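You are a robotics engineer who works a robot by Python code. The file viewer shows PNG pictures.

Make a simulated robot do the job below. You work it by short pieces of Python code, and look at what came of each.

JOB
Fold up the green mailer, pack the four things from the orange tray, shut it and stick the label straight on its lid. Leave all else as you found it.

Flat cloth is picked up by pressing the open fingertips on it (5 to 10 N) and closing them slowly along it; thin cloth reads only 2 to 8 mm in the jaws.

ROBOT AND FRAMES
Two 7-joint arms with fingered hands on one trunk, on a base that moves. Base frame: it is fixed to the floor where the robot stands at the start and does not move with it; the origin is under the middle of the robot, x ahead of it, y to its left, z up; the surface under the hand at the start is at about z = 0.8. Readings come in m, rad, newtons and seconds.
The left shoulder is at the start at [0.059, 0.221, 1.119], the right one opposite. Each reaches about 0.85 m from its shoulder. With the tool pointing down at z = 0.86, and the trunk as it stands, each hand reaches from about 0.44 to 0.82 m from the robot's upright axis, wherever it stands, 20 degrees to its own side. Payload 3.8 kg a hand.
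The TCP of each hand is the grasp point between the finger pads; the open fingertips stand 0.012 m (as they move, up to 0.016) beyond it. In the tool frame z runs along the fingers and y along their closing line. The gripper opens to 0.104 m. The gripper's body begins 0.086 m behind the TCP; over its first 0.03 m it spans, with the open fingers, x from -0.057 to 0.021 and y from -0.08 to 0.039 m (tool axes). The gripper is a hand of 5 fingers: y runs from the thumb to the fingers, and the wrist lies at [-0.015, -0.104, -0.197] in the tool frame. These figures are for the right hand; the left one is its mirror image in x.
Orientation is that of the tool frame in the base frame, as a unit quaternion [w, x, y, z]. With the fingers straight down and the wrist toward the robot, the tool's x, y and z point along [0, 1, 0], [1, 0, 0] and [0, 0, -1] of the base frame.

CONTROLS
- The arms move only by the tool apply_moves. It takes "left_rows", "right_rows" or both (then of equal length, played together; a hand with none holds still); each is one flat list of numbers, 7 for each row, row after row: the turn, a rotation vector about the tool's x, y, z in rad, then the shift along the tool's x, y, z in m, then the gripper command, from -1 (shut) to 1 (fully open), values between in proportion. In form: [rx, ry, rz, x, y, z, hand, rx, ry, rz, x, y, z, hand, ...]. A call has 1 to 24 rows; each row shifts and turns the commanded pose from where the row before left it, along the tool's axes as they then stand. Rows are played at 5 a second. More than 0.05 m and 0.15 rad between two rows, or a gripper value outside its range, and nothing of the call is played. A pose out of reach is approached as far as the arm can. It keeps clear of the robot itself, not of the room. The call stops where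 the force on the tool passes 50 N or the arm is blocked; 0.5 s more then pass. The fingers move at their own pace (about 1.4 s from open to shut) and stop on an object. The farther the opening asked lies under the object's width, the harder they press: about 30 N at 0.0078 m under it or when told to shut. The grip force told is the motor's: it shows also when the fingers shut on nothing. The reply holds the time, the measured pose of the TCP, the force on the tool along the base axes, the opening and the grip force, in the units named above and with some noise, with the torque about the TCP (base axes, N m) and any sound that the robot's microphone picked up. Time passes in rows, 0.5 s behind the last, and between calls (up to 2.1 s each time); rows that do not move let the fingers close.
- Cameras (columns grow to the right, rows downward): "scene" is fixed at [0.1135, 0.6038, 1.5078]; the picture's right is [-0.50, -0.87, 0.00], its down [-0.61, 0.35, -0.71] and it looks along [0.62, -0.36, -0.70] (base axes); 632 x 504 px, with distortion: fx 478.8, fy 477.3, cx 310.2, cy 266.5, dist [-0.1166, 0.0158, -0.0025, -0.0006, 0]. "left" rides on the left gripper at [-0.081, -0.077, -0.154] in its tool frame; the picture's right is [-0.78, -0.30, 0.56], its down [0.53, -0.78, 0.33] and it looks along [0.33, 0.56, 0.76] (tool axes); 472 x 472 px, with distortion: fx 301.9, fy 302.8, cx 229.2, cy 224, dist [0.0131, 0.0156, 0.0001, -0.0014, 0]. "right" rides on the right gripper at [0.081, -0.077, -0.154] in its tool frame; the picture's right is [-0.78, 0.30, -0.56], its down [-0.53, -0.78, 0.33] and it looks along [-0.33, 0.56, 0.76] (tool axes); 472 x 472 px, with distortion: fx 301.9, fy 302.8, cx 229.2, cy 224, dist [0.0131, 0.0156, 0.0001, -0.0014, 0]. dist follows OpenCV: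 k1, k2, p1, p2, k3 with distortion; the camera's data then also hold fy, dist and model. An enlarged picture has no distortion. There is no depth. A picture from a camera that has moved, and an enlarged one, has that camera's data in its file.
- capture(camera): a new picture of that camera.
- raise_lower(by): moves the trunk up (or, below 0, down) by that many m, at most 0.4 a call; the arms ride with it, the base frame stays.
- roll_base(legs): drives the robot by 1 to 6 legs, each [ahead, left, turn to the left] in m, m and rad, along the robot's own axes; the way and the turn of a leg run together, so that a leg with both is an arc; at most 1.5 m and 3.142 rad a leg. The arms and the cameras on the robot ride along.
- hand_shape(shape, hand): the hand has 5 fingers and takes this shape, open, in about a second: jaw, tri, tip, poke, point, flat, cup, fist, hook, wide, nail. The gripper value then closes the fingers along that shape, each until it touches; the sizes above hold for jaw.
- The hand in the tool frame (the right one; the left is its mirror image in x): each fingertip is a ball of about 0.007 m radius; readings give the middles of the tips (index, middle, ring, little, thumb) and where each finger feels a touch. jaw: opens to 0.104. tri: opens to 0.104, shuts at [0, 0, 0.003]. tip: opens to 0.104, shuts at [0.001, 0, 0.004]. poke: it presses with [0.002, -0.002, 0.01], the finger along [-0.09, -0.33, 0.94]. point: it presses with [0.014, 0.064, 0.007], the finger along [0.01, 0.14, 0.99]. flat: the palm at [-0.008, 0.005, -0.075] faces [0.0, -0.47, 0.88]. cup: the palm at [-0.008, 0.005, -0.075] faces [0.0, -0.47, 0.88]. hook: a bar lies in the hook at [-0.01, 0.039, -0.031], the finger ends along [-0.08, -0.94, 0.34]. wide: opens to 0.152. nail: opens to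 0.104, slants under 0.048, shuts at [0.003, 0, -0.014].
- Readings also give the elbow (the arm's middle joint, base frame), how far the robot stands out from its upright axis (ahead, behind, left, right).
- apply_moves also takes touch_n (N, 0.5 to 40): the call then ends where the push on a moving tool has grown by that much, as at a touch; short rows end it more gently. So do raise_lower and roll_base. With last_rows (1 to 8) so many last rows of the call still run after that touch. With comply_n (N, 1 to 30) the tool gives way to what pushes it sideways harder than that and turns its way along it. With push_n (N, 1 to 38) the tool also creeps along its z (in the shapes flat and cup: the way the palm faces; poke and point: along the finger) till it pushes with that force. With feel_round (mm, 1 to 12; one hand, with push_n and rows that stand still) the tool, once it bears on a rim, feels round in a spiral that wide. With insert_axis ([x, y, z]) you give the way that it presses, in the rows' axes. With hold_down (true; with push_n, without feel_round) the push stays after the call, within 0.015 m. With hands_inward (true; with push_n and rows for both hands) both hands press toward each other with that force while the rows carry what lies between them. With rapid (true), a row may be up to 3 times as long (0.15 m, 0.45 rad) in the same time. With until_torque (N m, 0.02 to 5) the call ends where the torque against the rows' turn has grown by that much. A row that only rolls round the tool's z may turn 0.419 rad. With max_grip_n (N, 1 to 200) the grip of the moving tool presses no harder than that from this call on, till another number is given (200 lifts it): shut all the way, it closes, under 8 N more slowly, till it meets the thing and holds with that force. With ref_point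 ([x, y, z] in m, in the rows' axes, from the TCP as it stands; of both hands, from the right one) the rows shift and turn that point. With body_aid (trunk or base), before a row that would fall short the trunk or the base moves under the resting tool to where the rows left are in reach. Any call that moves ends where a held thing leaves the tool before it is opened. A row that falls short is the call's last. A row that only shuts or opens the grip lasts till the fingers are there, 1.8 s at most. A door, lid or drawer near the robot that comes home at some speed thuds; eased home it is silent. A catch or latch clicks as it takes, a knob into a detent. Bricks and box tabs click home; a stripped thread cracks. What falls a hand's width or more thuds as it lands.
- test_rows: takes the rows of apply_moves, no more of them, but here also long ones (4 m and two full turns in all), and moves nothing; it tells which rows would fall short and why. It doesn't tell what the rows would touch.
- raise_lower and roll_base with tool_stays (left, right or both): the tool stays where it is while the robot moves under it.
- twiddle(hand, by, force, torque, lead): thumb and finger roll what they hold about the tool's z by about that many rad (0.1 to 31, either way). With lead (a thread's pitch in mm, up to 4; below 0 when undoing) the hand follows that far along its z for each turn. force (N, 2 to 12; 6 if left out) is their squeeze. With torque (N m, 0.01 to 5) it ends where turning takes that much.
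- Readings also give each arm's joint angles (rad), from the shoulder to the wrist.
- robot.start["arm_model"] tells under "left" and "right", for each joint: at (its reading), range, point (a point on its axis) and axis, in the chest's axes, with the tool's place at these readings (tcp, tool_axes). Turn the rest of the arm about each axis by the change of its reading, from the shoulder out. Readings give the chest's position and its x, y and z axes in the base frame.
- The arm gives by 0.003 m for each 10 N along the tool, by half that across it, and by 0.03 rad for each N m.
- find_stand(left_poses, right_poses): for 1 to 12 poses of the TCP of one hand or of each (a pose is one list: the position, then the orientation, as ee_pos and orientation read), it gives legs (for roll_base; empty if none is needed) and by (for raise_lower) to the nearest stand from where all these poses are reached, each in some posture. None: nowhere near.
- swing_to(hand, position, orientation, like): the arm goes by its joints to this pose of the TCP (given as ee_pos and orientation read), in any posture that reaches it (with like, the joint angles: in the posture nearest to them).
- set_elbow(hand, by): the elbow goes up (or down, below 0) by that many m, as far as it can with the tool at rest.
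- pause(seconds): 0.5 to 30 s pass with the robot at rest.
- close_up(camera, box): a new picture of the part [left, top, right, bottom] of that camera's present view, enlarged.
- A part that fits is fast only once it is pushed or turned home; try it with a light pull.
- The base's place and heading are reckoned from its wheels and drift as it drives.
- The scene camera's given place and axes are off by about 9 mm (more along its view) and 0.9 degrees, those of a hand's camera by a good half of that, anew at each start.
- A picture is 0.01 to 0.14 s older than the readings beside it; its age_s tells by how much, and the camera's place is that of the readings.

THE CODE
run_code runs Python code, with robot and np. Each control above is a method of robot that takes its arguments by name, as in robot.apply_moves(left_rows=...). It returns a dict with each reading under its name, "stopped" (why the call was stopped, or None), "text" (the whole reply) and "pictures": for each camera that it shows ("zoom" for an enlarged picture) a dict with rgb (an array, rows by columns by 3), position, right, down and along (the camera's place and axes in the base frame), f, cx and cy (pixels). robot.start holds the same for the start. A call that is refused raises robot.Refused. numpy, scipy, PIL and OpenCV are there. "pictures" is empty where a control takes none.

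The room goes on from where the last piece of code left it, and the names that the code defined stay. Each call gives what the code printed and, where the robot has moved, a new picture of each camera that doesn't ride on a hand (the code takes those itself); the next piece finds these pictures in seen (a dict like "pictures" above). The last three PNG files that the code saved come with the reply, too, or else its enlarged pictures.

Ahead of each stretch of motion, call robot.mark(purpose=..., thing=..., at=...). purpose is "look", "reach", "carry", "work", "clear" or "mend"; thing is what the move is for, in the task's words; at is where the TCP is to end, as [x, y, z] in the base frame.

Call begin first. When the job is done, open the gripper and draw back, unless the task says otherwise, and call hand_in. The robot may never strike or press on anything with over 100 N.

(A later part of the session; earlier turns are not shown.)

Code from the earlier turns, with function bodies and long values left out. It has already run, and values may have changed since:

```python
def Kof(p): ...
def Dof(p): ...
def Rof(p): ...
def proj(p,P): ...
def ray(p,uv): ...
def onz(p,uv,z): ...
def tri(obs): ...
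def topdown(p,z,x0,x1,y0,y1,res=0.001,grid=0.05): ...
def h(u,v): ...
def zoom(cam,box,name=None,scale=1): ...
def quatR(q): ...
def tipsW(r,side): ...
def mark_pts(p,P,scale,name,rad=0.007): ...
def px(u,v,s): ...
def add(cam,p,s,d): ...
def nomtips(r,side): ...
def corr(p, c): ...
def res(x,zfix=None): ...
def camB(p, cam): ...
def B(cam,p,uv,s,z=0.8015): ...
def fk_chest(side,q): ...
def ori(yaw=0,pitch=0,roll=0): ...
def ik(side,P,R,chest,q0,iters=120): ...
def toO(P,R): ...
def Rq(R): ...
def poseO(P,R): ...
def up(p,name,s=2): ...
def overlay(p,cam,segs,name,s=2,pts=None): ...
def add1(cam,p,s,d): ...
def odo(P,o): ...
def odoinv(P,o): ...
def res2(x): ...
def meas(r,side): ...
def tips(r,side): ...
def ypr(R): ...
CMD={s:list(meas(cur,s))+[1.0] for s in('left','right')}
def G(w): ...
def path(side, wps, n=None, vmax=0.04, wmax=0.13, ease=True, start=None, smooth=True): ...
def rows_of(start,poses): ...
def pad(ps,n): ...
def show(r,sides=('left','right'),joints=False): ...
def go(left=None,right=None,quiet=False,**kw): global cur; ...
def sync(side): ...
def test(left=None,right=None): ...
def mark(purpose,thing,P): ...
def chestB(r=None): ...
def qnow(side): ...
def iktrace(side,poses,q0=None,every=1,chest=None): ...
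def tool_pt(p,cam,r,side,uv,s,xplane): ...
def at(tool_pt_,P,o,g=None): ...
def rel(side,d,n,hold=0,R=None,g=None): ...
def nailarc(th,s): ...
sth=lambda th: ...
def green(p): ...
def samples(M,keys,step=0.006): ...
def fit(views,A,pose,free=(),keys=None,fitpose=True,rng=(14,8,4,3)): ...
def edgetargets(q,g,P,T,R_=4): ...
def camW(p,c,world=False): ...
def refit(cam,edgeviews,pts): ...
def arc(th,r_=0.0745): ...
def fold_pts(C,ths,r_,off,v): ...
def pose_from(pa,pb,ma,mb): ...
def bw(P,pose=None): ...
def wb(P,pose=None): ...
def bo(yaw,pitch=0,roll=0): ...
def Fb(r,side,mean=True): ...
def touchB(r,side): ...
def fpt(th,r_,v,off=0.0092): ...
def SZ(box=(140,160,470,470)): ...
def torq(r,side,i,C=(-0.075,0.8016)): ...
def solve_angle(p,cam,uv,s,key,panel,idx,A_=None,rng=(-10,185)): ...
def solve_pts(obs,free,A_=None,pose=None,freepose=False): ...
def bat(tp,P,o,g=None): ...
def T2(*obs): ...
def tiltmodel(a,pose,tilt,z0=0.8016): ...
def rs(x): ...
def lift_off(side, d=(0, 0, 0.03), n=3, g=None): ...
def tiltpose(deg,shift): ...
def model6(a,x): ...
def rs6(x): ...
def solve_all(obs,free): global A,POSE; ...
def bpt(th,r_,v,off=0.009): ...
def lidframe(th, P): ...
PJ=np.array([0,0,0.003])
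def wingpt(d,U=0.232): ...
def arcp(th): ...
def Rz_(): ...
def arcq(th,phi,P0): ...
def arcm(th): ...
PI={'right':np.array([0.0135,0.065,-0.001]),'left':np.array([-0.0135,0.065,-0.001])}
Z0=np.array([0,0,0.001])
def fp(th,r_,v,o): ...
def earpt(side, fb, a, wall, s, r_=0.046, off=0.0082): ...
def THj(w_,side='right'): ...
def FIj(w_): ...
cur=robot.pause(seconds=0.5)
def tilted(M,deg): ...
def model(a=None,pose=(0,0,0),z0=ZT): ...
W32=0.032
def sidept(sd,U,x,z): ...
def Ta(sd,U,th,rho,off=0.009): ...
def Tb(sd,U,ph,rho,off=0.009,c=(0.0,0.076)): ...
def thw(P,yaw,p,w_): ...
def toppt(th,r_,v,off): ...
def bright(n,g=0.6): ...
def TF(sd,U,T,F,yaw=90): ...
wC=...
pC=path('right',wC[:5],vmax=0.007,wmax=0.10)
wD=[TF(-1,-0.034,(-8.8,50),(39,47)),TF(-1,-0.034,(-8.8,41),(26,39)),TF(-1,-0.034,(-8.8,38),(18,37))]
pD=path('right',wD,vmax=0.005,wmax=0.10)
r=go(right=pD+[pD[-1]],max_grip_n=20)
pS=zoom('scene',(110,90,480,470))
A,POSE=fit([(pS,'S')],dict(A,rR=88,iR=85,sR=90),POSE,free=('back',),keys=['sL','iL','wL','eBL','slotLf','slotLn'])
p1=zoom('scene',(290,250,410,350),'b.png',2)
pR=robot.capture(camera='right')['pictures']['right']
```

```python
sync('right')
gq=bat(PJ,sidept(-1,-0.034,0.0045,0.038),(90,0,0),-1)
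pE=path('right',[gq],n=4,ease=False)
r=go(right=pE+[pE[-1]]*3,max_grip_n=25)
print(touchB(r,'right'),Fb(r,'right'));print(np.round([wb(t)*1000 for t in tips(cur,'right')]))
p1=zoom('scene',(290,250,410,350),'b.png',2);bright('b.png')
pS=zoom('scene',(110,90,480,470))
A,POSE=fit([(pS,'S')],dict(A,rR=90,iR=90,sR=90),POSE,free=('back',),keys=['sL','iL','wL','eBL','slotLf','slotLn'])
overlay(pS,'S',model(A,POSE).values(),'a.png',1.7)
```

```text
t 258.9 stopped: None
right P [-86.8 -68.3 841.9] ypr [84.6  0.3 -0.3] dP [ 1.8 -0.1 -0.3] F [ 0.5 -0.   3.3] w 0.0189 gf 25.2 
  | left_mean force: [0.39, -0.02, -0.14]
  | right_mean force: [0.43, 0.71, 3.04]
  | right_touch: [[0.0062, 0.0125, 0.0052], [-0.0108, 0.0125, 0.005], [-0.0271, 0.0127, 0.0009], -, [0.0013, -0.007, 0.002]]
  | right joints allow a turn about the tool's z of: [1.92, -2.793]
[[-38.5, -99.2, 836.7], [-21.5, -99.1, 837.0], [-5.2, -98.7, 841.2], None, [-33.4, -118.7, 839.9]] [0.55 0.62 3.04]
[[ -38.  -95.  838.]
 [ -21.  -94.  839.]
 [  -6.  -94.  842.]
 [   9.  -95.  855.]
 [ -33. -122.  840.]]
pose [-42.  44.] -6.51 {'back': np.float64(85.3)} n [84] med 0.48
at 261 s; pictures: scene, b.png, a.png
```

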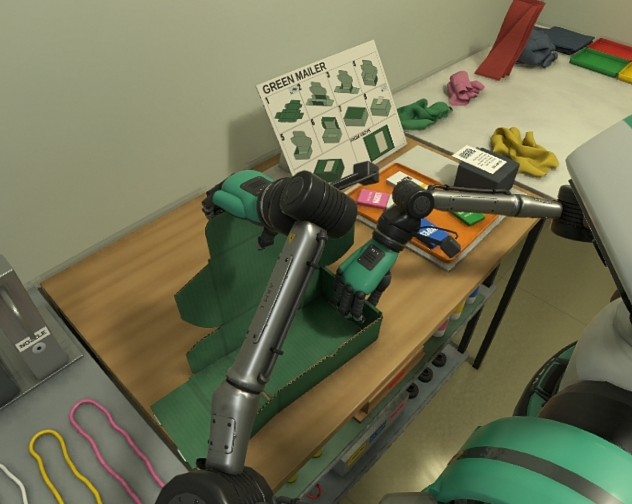

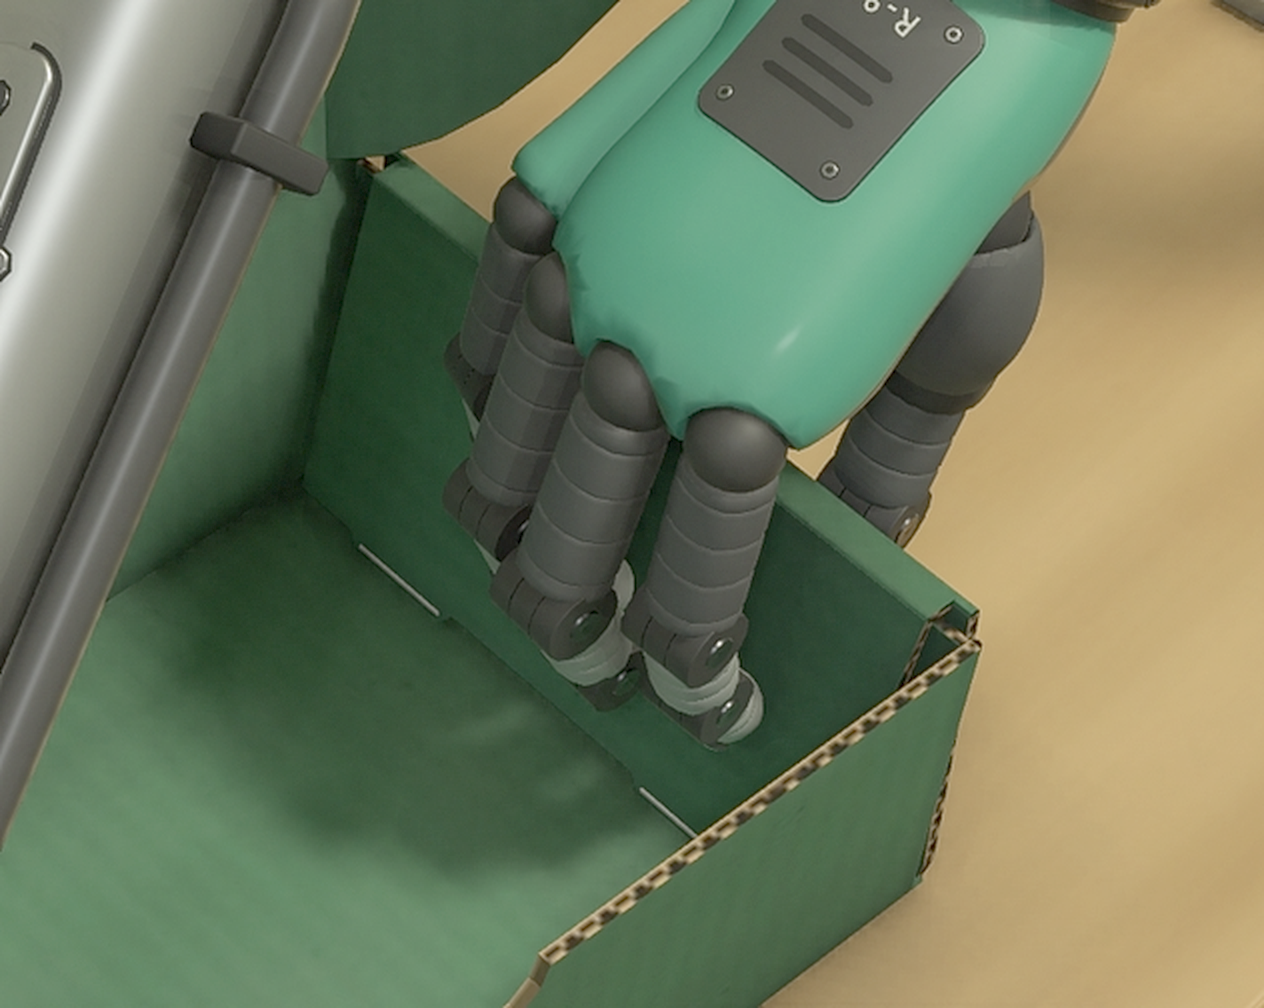

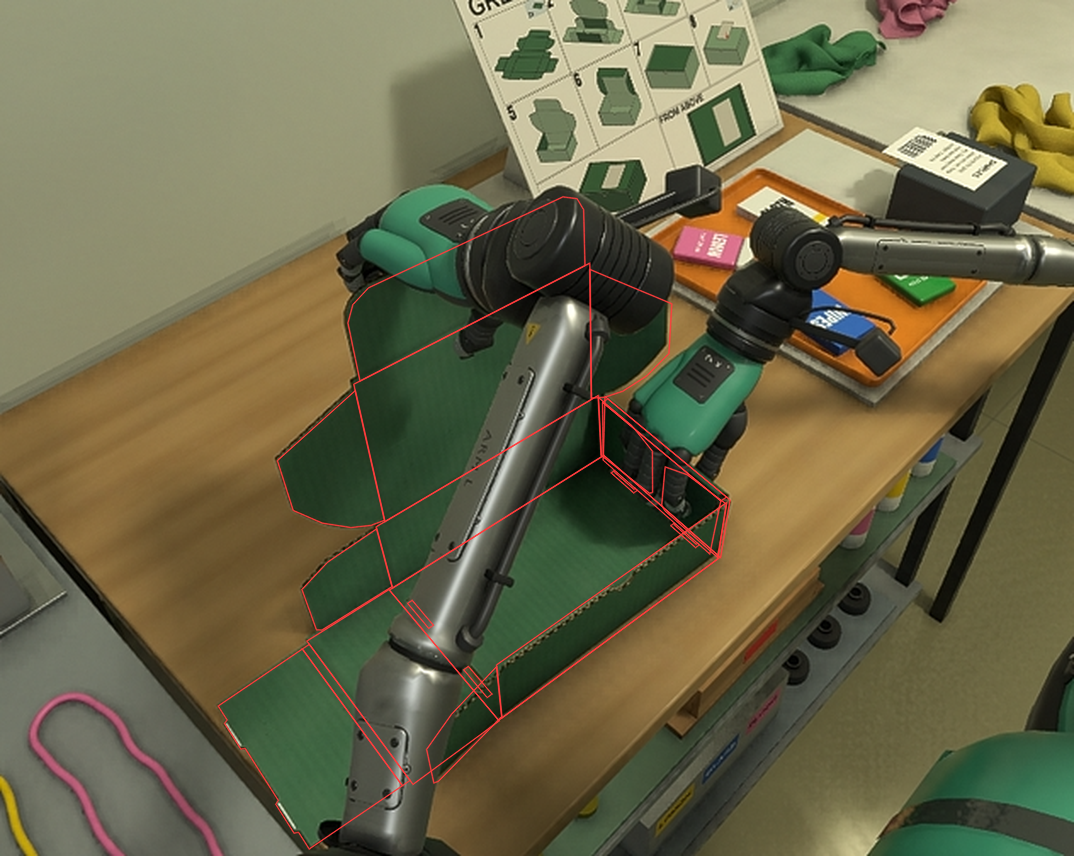

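```python
sync('right');POSE=(-0.0428,0.0405,-5.9)
P_,R_,_=CMD['right']
g1=bat(PJ,sidept(-1,-0.030,0.0065,0.017),(90,0,0),G(0.019))
r=go(right=[[P_,R_,G(0.019)]],quiet=True)
r=go(right=path('right',[g1],n=4,ease=False))
print(touchB(r,'right'),Fb(r,'right'));print(np.round([wb(t)*1000 for t in tips(cur,'right')]))
g2=bat(PJ,sidept(-1,-0.030,0.004,0.017),(90,0,0),-1)
pE=path('right',[g2],n=2,ease=False)
r=go(right=pE+[pE[-1]]*4,max_grip_n=200)
print(touchB(r,'right'),Fb(r,'right'));print(np.round([wb(t)*1000 for t in tips(cur,'right')]))
p1=zoom('scene',(290,250,410,350),'b.png',2);bright('b.png')
pS=zoom('scene',(110,90,480,470))
overlay(pS,'S',model(A,POSE).values(),'a.png',1.7)
```

```text
t 263.5 stopped: None
right P [-85.3 -66.5 821.7] ypr [84.1  0.1 -0.1] dP [-1.3 -0.8  0.5] F [-1.1 -0.4  0.1] w 0.0194 gf 0.0 
  | right joints allow a turn about the tool's z of: [1.92, -2.793]
  | heard: click, click
None [-1.02 -0.52  0.1 ]
[[ -37.  -94.  818.]
 [ -20.  -94.  819.]
 [  -3.  -94.  822.]
 [  12.  -92.  834.]
 [ -32. -128.  818.]]
t 264.9 stopped: None
right P [-85.4 -68.6 822.1] ypr [84.2 -0.3  0.3] dP [-1.2 -0.5  0.9] F [-0.7 -0.5 -0.2] w 0.004 gf 29.4 
  | left_mean force: [0.41, -0.01, 0.33]
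  | right_mean force: [-0.15, 0.4, 0.35]
  | right_touch: [[0.0067, 0.0056, 0.0039], [-0.0107, 0.0041, 0.0033], [-0.0267, 0.0037, 0.0001], [-0.0422, 0.0022, -0.0124], [0.0012, -0.0053, 0.0022]]
  | right joints allow a turn about the tool's z of: [1.92, -2.793]
[[-37.9, -107.4, 818.2], [-20.5, -108.8, 818.7], [-4.5, -109.2, 821.9], [11.1, -110.6, 834.3], [-32.3, -118.2, 819.9]] [-0.07  0.42  0.35]
[[ -39. -105.  818.]
 [ -21. -104.  818.]
 [  -4. -105.  822.]
 [  10. -106.  834.]
 [ -32. -123.  819.]]
at 265 s; pictures: scene, b.png, a.png
```

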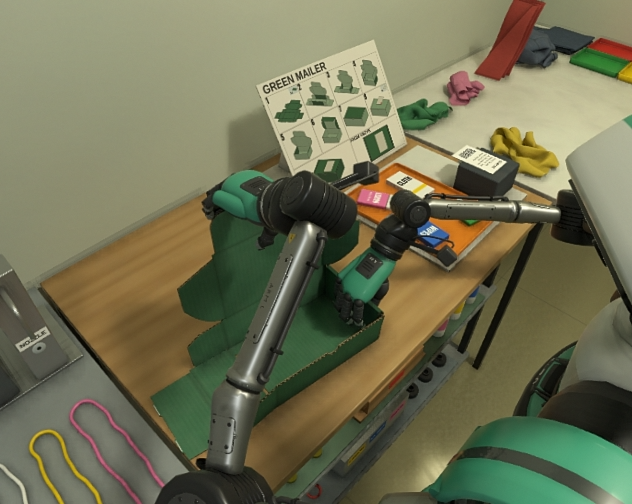

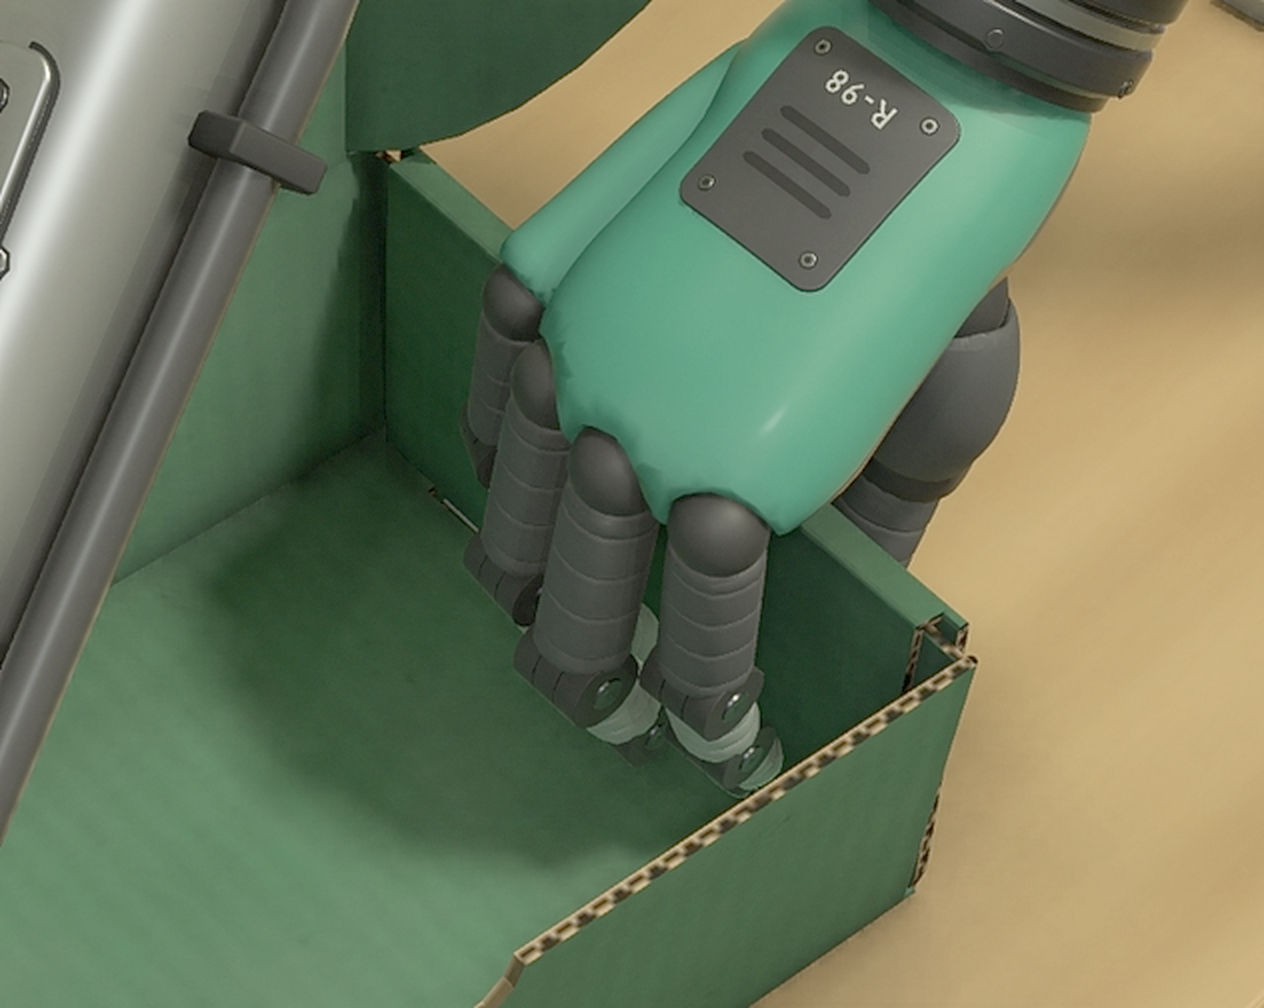

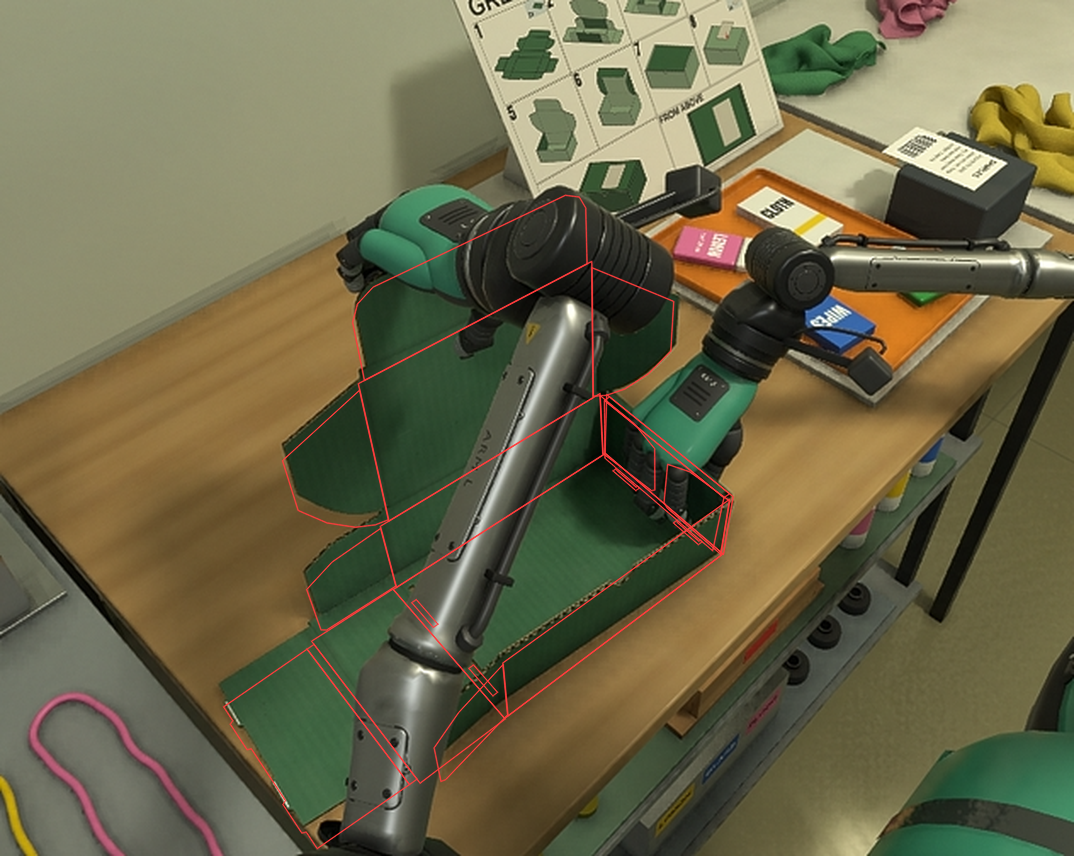

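```python
sync('right');sync('left')
pS=zoom('scene',(110,90,480,470))
s=1.7
solve_all([(pS,'S',s,'iL',1,(305,824)),(pS,'S',s,'iL',10,(220,686)),(pS,'S',s,'front',0,(720,555)),(pS,'S',s,'wL',5,(283,446))],['back'])
A,POSE=fit([(pS,'S')],A,POSE,free=('back',),keys=['iL','wL','eBL','front'],rng=(5,3,3))
overlay(pS,'S',model(A,POSE).values(),'a.png',1.7)
Pr,Rr,_=CMD['right'];pinchB=wb(Pr+Rr@PJ);relyaw=ypr(Rr)[0]-POSE[2];print(pinchB,relyaw)
NP=(-0.060,-0.028,20.0)
def posemix(a,b,k): return tuple(np.array(a)*(1-k)+np.array(b)*k)
def rgrip(ps,z=0.0): return at(PJ,bw(pinchB+np.array([0,0,z]),ps),(relyaw+ps[2],0,0),-1)
Pl,Rl,gl_=CMD['left']
l1=path('left',[(Pl+np.array([0.018,0,0.004]),Rl,gl_),(Pl+np.array([0.026,0.004,0.04]),Rl,gl_)],n=4)
gL=at(PI['left'],bw((0.112,0.232,0.885),NP),(-88+NP[2],32,0),gl_)
l2=path('left',[(Pl+np.array([0.015,0.08,0.045]),(-18,24,0),gl_),(np.array([0.0,0.262,1.03]),(-42,28,0),gl_),gL],start=l1[-1])
r2=path('right',[rgrip(NP,0.0005)],n=len(l2))
test(l1+l2,[CMD['right']]*4+r2);iktrace('left',l1+l2,every=3);iktrace('right',r2,every=4)
```

```text
{'back': 86.1} [-0.0371  0.0362 -8.4352] res [-0.4  1.6  0.3 -1.  -0.4 -0.5  0.5 -0.4]
pose [-35.5  36.6] -8.29 {'back': np.float64(86.8)} n [133] med 0.03
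[-0.03423759 -0.11132311  0.81910008] 92.50877728009941
every row is in reach
left fingertips at the last pose, as now bent (base frame): [[0.5, 0.579, 0.863], [0.513, 0.59, 0.863], [0.525, 0.601, 0.867], [0.534, 0.615, 0.879], [0.47, 0.626, 0.829]]
right fingertips at the last pose, as now bent (base frame): [[0.585, 0.192, 0.817], [0.598, 0.204, 0.818], [0.612, 0.214, 0.821], [0.624, 0.222, 0.833], [0.601, 0.182, 0.819]]
0 [0.045 0.077 1.064] [-5. 22. -0.] e0.000 [ 1.53  0.7  -1.08  2.04  0.65 -1.48  1.05] elb [-0.24  0.39  1.08] wr [-0.12  0.11  1.21] d0.377
3 [0.06  0.081 1.102] [-5. 22. -0.] e0.000 [ 1.92  0.75 -1.39  1.94  0.88 -1.33  1.14] elb [-0.24  0.4   1.16] wr [-0.11  0.11  1.25] d0.401
6 [0.049 0.158 1.107] [-18.  24.  -0.] e0.000 [ 1.79  1.08 -1.24  2.02  1.09 -1.04  0.74] elb [-0.31  0.47  1.14] wr [-0.11  0.23  1.25] d0.380
9 [0.011 0.249 1.054] [-36.  27.  -0.] e0.000 [ 1.48  1.47 -1.11  2.02  1.77 -0.65 -0.15] elb [-0.42  0.51  1.12] wr [-0.13  0.37  1.18] d0.381
12 [-0.019  0.275  0.97 ] [-52.  30.  -0.] e0.000 [ 1.1   1.56 -1.01  1.9   2.51 -0.65 -1.11] elb [-0.44  0.51  1.11] wr [-0.12  0.43  1.09] d0.410
15 [-0.04   0.284  0.866] [-66.  32.  -0.] e0.000 [ 0.26  0.79  0.14  1.66  1.89 -1.32 -1.19] elb [-0.43  0.43  0.92] wr [-0.1   0.47  0.98] d0.463
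16 [-0.042  0.284  0.85 ] [-68.  32.   0.] e0.000 [ 0.27  0.76  0.12  1.61  1.89 -1.36 -1.25] elb [-0.42  0.43  0.91] wr [-0.1   0.47  0.96] d0.473
0 [-0.084 -0.071  0.822] [85. -0.  0.] e0.000 [ 1.04  0.84 -1.03  1.91  1.5  -1.16 -0.62] elb [-0.3  -0.42  0.99] wr [-0.08 -0.18  1.02] d0.408
4 [-0.074 -0.097  0.822] [95. -0.  0.] e0.000 [ 1.12  0.86 -1.09  1.8   1.67 -1.21 -0.89] elb [-0.29 -0.42  1.01] wr [-0.05 -0.2   1.02] d0.433
8 [-0.063 -0.123  0.822] [105.  -0.   0.] e0.000 [ 1.19  0.85 -1.13  1.68  1.8  -1.32 -1.15] elb [-0.28 -0.42  1.02] wr [-0.02 -0.22  1.02] d0.459
12 [-0.054 -0.144  0.823] [113.  -0.   0.] e0.000 [ 1.26  0.84 -1.2   1.57  1.88 -1.4  -1.34] elb [-0.27 -0.42  1.03] wr [-0.   -0.24  1.02] d0.481
at 265 s; pictures: scene, a.png
```

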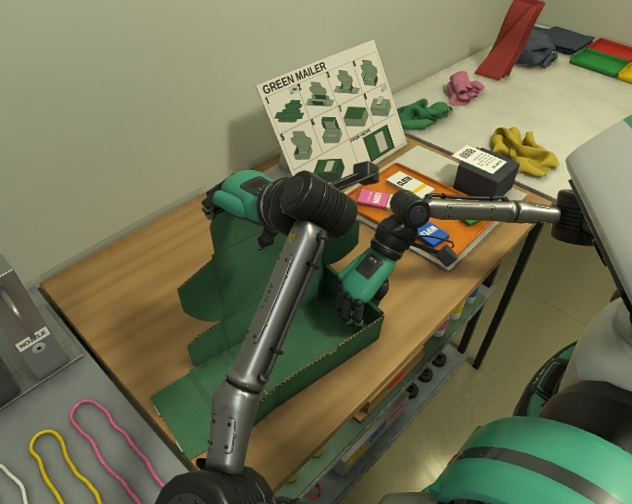

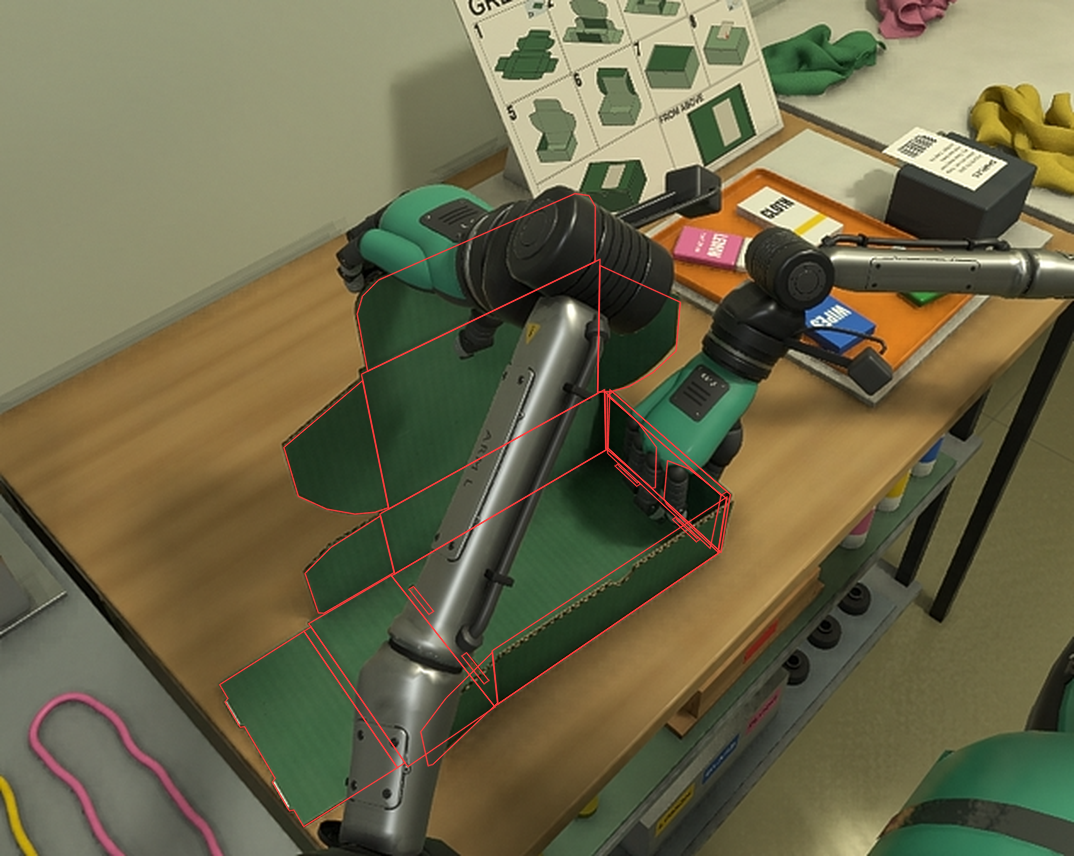

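```python
gL=at(PI['left'],bw((0.116,0.232,0.897),NP),(-88+NP[2],28,0),gl_)
l2=path('left',[(Pl+np.array([0.015,0.08,0.04]),(-20,16,0),gl_),(np.array([0.0,0.255,1.01]),(-45,14,0),gl_),gL],start=l1[-1])
r2=path('right',[rgrip(NP,0.0005)],n=len(l2))
iktrace('left',l1+l2,every=2)
mark('clear','green mailer: lid edge',l1[-1][0])
r=go(left=l1,quiet=True)
mark('carry','green mailer',r2[-1][0])
r=go(l2,r2)
cur=robot.hand_shape(shape='point',hand='left');CMD['left'][2]=1.0;show(cur,joints=True);print(cur['left_fingertips'])
pS=zoom('scene',(140,90,510,470))
A,POSE=fit([(pS,'S')],dict(A,back=82,lid=0,front=85),NP,free=('back',),keys=['iL','sL','wL','eBL','tuck','slotLf','slotLn'],rng=(20,14,8,4,3))
overlay(pS,'S',model(A,POSE).values(),'a.png',1.7)
pL=robot.capture(camera='left')['pictures']['left'];overlay(pL,'L',model(A,POSE).values(),'b.png',2,pts=tips(cur,'left'))
pR=robot.capture(camera='right')['pictures']['right'];overlay(pR,'R',model(A,POSE).values(),'c.png',2,pts=tips(cur,'right'))
```

```text
0 [0.045 0.077 1.064] [-5. 22. -0.] e0.000 [ 1.53  0.7  -1.08  2.04  0.65 -1.48  1.05] elb [-0.24  0.39  1.08] wr [-0.12  0.11  1.21] d0.377
2 [0.059 0.08  1.09 ] [-5. 22. -0.] e0.000 [ 1.84  0.75 -1.34  1.96  0.83 -1.35  1.14] elb [-0.24  0.4   1.15] wr [-0.11  0.11  1.23] d0.397
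4 [0.059 0.095 1.102] [-8. 21. -0.] e0.000 [ 1.91  0.8  -1.37  1.94  0.93 -1.28  1.06] elb [-0.25  0.41  1.16] wr [-0.11  0.13  1.25] d0.399
6 [0.05  0.153 1.102] [-19.  16.   0.] e0.000 [ 1.84  1.   -1.27  1.92  1.22 -1.15  0.65] elb [-0.29  0.45  1.15] wr [-0.09  0.22  1.26] d0.406
8 [0.028 0.212 1.072] [-32.  15.   0.] e0.000 [ 1.68  1.21 -1.15  1.92  1.52 -1.02  0.18] elb [-0.34  0.49  1.12] wr [-0.09  0.3   1.24] d0.405
10 [0.    0.255 1.011] [-45.  14.   0.] e0.000 [ 1.41  1.36 -1.04  1.9   1.83 -0.93 -0.32] elb [-0.39  0.5   1.11] wr [-0.09  0.37  1.18] d0.410
12 [-0.02   0.276  0.948] [-56.  21.  -1.] e0.000 [ 0.88  1.43 -0.71  1.84  2.2  -0.84 -0.9 ] elb [-0.42  0.51  1.09] wr [-0.1   0.42  1.1 ] d0.424
14 [-0.036  0.287  0.882] [-66.  27.  -0.] e0.000 [ 0.31  0.91  0.05  1.69  1.9  -1.28 -1.11] elb [-0.42  0.45  0.95] wr [-0.1   0.46  1.01] d0.458
15 [-0.039  0.288  0.866] [-68.  28.   0.] e0.000 [ 0.31  0.84  0.08  1.64  1.89 -1.34 -1.18] elb [-0.42  0.44  0.93] wr [-0.09  0.46  0.99] d0.467
t 269.0 stopped: None
left P [-37.9 287.5 864.6] ypr [-68.1  28.3   0.2] dP [ 1.2  0.  -1. ] F [-0.3  0.6  0.1] w 0.05 gf 0.0 
right P [ -54.2 -144.   821. ] ypr [112.1   0.4  -0.3] dP [-0.1  0.3 -1.6] F [ 0.6  0.7 -0.2] w 0.0034 gf 30.2 
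  | right_touch: [[0.0076, 0.0063, 0.0032], [-0.0119, 0.0033, 0.0026], [-0.0274, 0.0011, 0.0006], -, [0.0002, -0.0051, 0.0017]]
  | left joints allow a turn about the tool's z of: [2.094, -3.665]
  | right joints allow a turn about the tool's z of: [3.84, -2.094]
t 270.6 stopped: None
left P [-38.  287.7 865.1] ypr [-68.   28.1   0.1] dP [ 1.2  0.1 -0.5] F [ 0.4 -0.5 -0.1] w 0.0963 gf 0.0 [0.316, 0.841, 0.07, 1.634, 1.888, -1.34, -1.189]
right P [ -54.3 -143.9  821.1] ypr [112.1   0.4  -0.4] dP [-0.2  0.4 -1.5] F [0.5 0.3 0.6] w 0.0034 gf 30.2 [1.08, 0.78, -0.949, 1.576, 1.744, -1.508, -1.312]
  | right_touch: [[0.0069, 0.0062, 0.0042], [-0.0108, 0.0027, 0.0034], [-0.0259, 0.0009, -0.0001], -, [0.0, -0.0051, 0.0017]]
[[-0.0139, 0.0638, -0.0009], [0.0101, -0.0074, -0.0527], [0.0247, -0.0109, -0.0577], [0.0374, -0.0102, -0.061], [-0.0195, 0.033, -0.0277]]
pose [-46.9 -27.7] 14.2 {'back': np.float64(87.2)} n [125] med 0.45
at 271 s; pictures: scene, a.png, b.png, c.png
```

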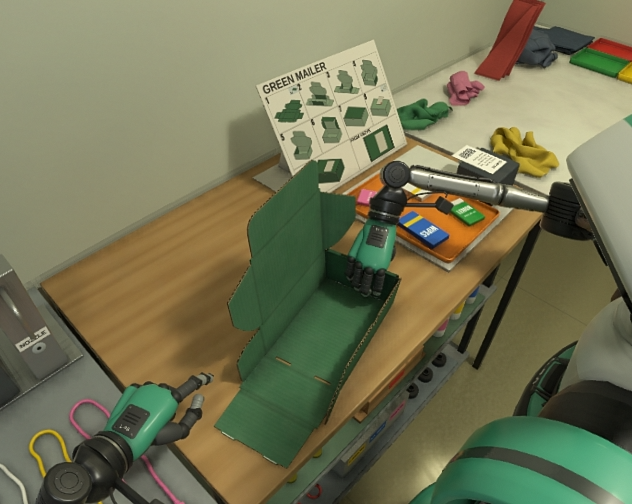

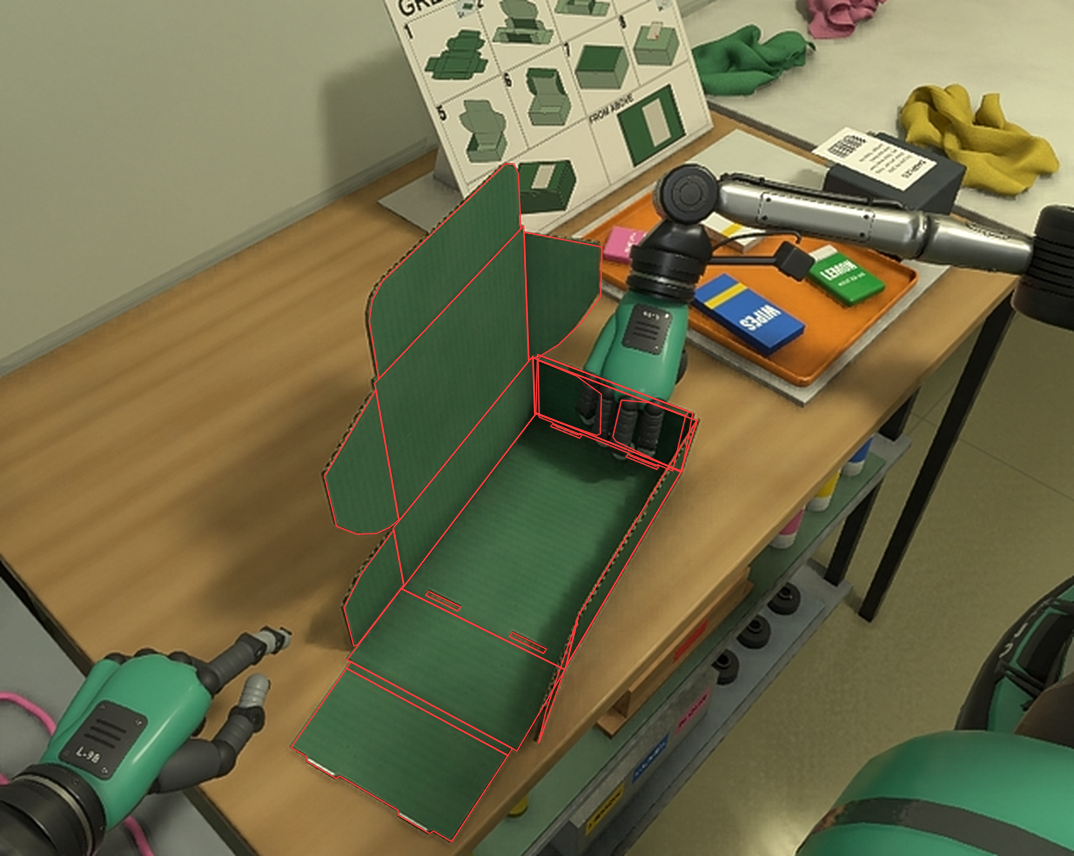

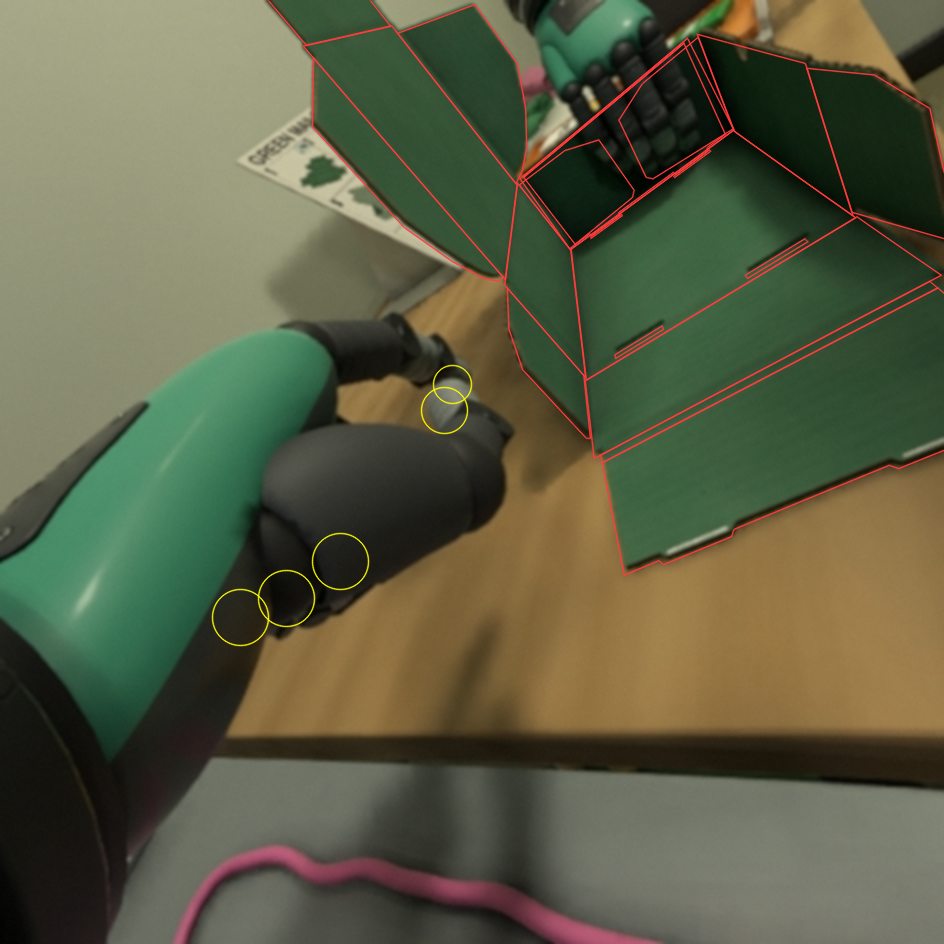

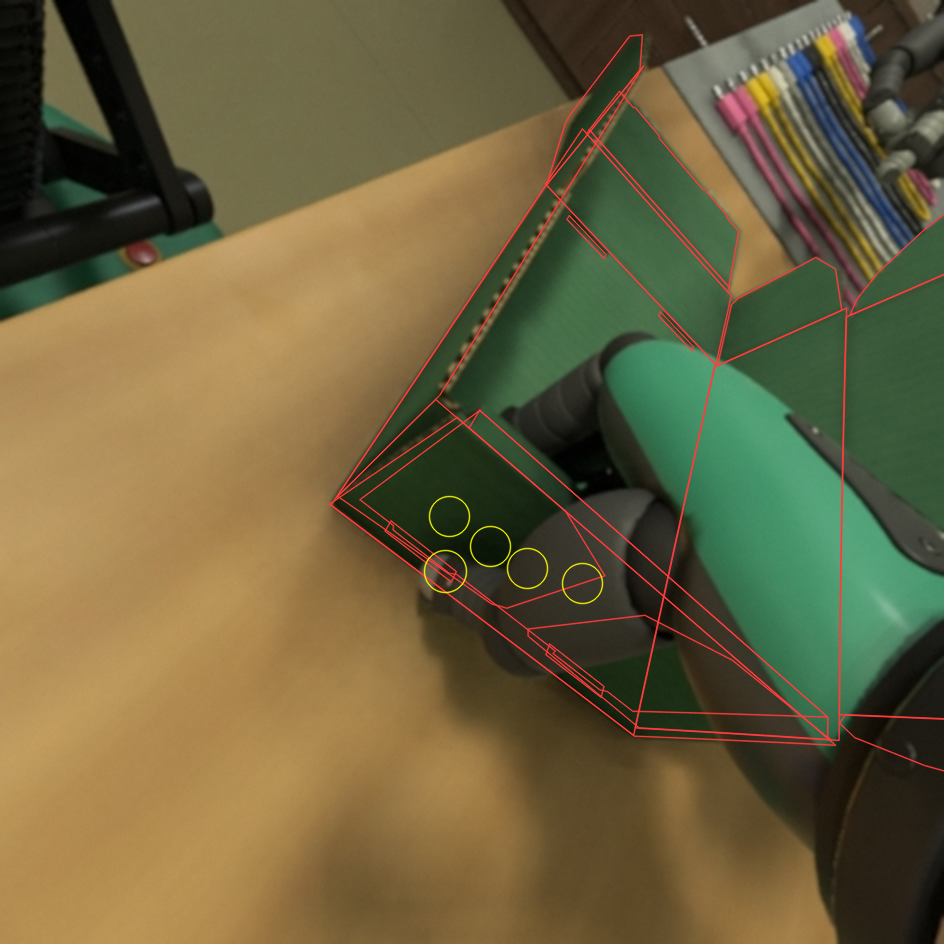

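```python
sync('right');sync('left')
Pr,Rr,_=CMD['right']
g=at(PJ,Pr+Rr@PJ+np.array([-0.007,0,0.0005]),(118.5,0,0),-1)
mark('carry','green mailer',g[0])
r=go(right=path('right',[g],n=4))
pS=zoom('scene',(140,90,510,470))
A,POSE=fit([(pS,'S')],A,(-0.064,-0.032,19.5),free=('back',),keys=['iL','sL','wL','eBL','tuck','slotLf','slotLn'],rng=(14,8,4,3))
overlay(pS,'S',model(A,POSE).values(),'a.png',1.7)
print(bw((-0.0686,0.2713,0.8)),bw((-0.075,0.1163,0.8)),np.round([wb(t)*1000 for t in tips(cur,'right')]))
```

```text
t 271.7 stopped: None
right P [ -62.1 -144.7  821.8] ypr [ 1.183e+02 -0.000e+00 -1.000e-01] dP [-0.8 -0.8  0.2] F [-0.2 -0.6  0. ] w 0.0034 gf 30.0 
  | right_touch: [[0.0056, 0.0057, 0.0041], [-0.012, 0.003, 0.0027], [-0.0262, 0.0012, -0.0004], -, [-0.0006, -0.0053, 0.0017]]
  | right joints allow a turn about the tool's z of: [2.793, -1.92]
pose [-68.3 -27.8] 20.5 {'back': np.float64(86.9)} n [107] med 0.48
[-0.2275667   0.20229958  0.8       ] [-0.17926904  0.05487741  0.8       ] [[ -42. -104.  817.]
 [ -24. -102.  819.]
 [  -9. -102.  822.]
 [   6. -100.  835.]
 [ -33. -121.  819.]]
at 272 s; pictures: scene, a.png
```

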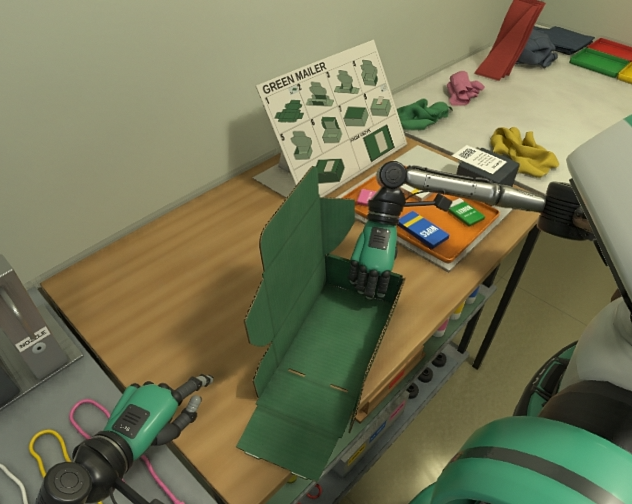

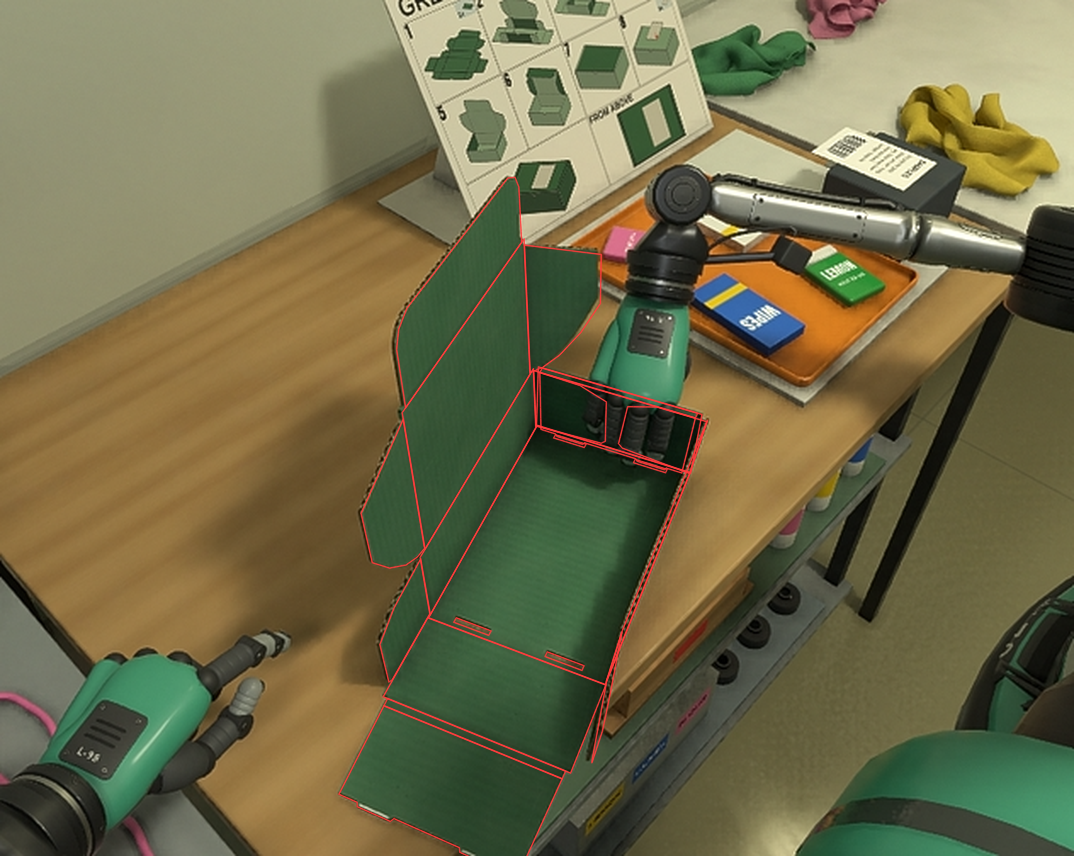

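```python
sync('right');sync('left')
IL=PI['left']
gr=bat(Z0,(-0.030,-0.110,0.8185),(93,-3,0),G(0.10))
Pr,Rr,_=CMD['right']
pr=path('right',[(Pr,Rr,G(0.03)),gr],n=7,ease=False)
ge=bat(IL,earpt(1,1,0,86,0.054,0.046,0.017),(-88,31,0),1)
pl=path('left',[bat(IL,(0.108,0.200,0.860),(-88,30,0),1),ge],n=7)
mark('reach','green mailer: left back ear',ge[0])
r=go(pl,pr);print(touchB(r,'right'))
r=go(right=[pr[-1]]*4,push_n=26,hold_down=True);print(touchB(r,'right'))
pS=zoom('scene',(140,110,510,500))
A,POSE=fit([(pS,'S')],A,POSE,free=('back',),keys=['iL','sL','wL','eBL','tuck','slotLf','slotLn'],rng=(14,8,4,3))
overlay(pS,'S',model(A,POSE).values(),'a.png',1.7)
pL=robot.capture(camera='left')['pictures']['left'];overlay(pL,'L',model(A,POSE).values(),'b.png',2,pts=tips(cur,'left'))
print(np.round([wb(t)*1000 for t in tips(cur,'left')]))
```

```text
t 273.6 stopped: None
left P [-46.4 219.3 809.9] ypr [-67.5  31.1   0.1] dP [ 0.   0.9 -1.7] F [-0.2 -0.  -0.3] w 0.0963 gf 0.1 
right P [ -57.2 -141.6  819.7] ypr [113.4  -3.1   0.2] dP [ 0.7 -0.3  0.2] F [-0.4  0.4  0.4] w 0.0603 gf 0.1 
  | left joints allow a turn about the tool's z of: [2.269, -2.618]
  | right joints allow a turn about the tool's z of: [2.618, -2.094]
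None
t 275.0 stopped: None
right P [ -56.9 -140.4  812.9] ypr [113.5  -0.7  -1. ] dP [ 1.   0.8 -6.6] F [-0.3 -4.3 24.1] w 0.0926 gf 0.0 
  | left_mean force: [-0.1, 0.11, 0.04]
  | right_mean force: [0.91, -2.16, 14.82]
  | right_still pressing with: 26
  | right_touch: [-, [-0.0073, 0.0581, 0.0114], -, -, -]
  | right joints allow a turn about the tool's z of: [3.665, -2.094]
[None, [-24.3, -51.2, 800.9], None, None, None]
pose [-68.3 -28. ] 20.8 {'back': np.float64(87.0)} n [105] med 0.45
[[ 94. 170. 844.]
 [115. 260. 856.]
 [131. 266. 859.]
 [142. 268. 863.]
 [ 89. 211. 849.]]
at 275 s; pictures: scene, a.png, b.png
```

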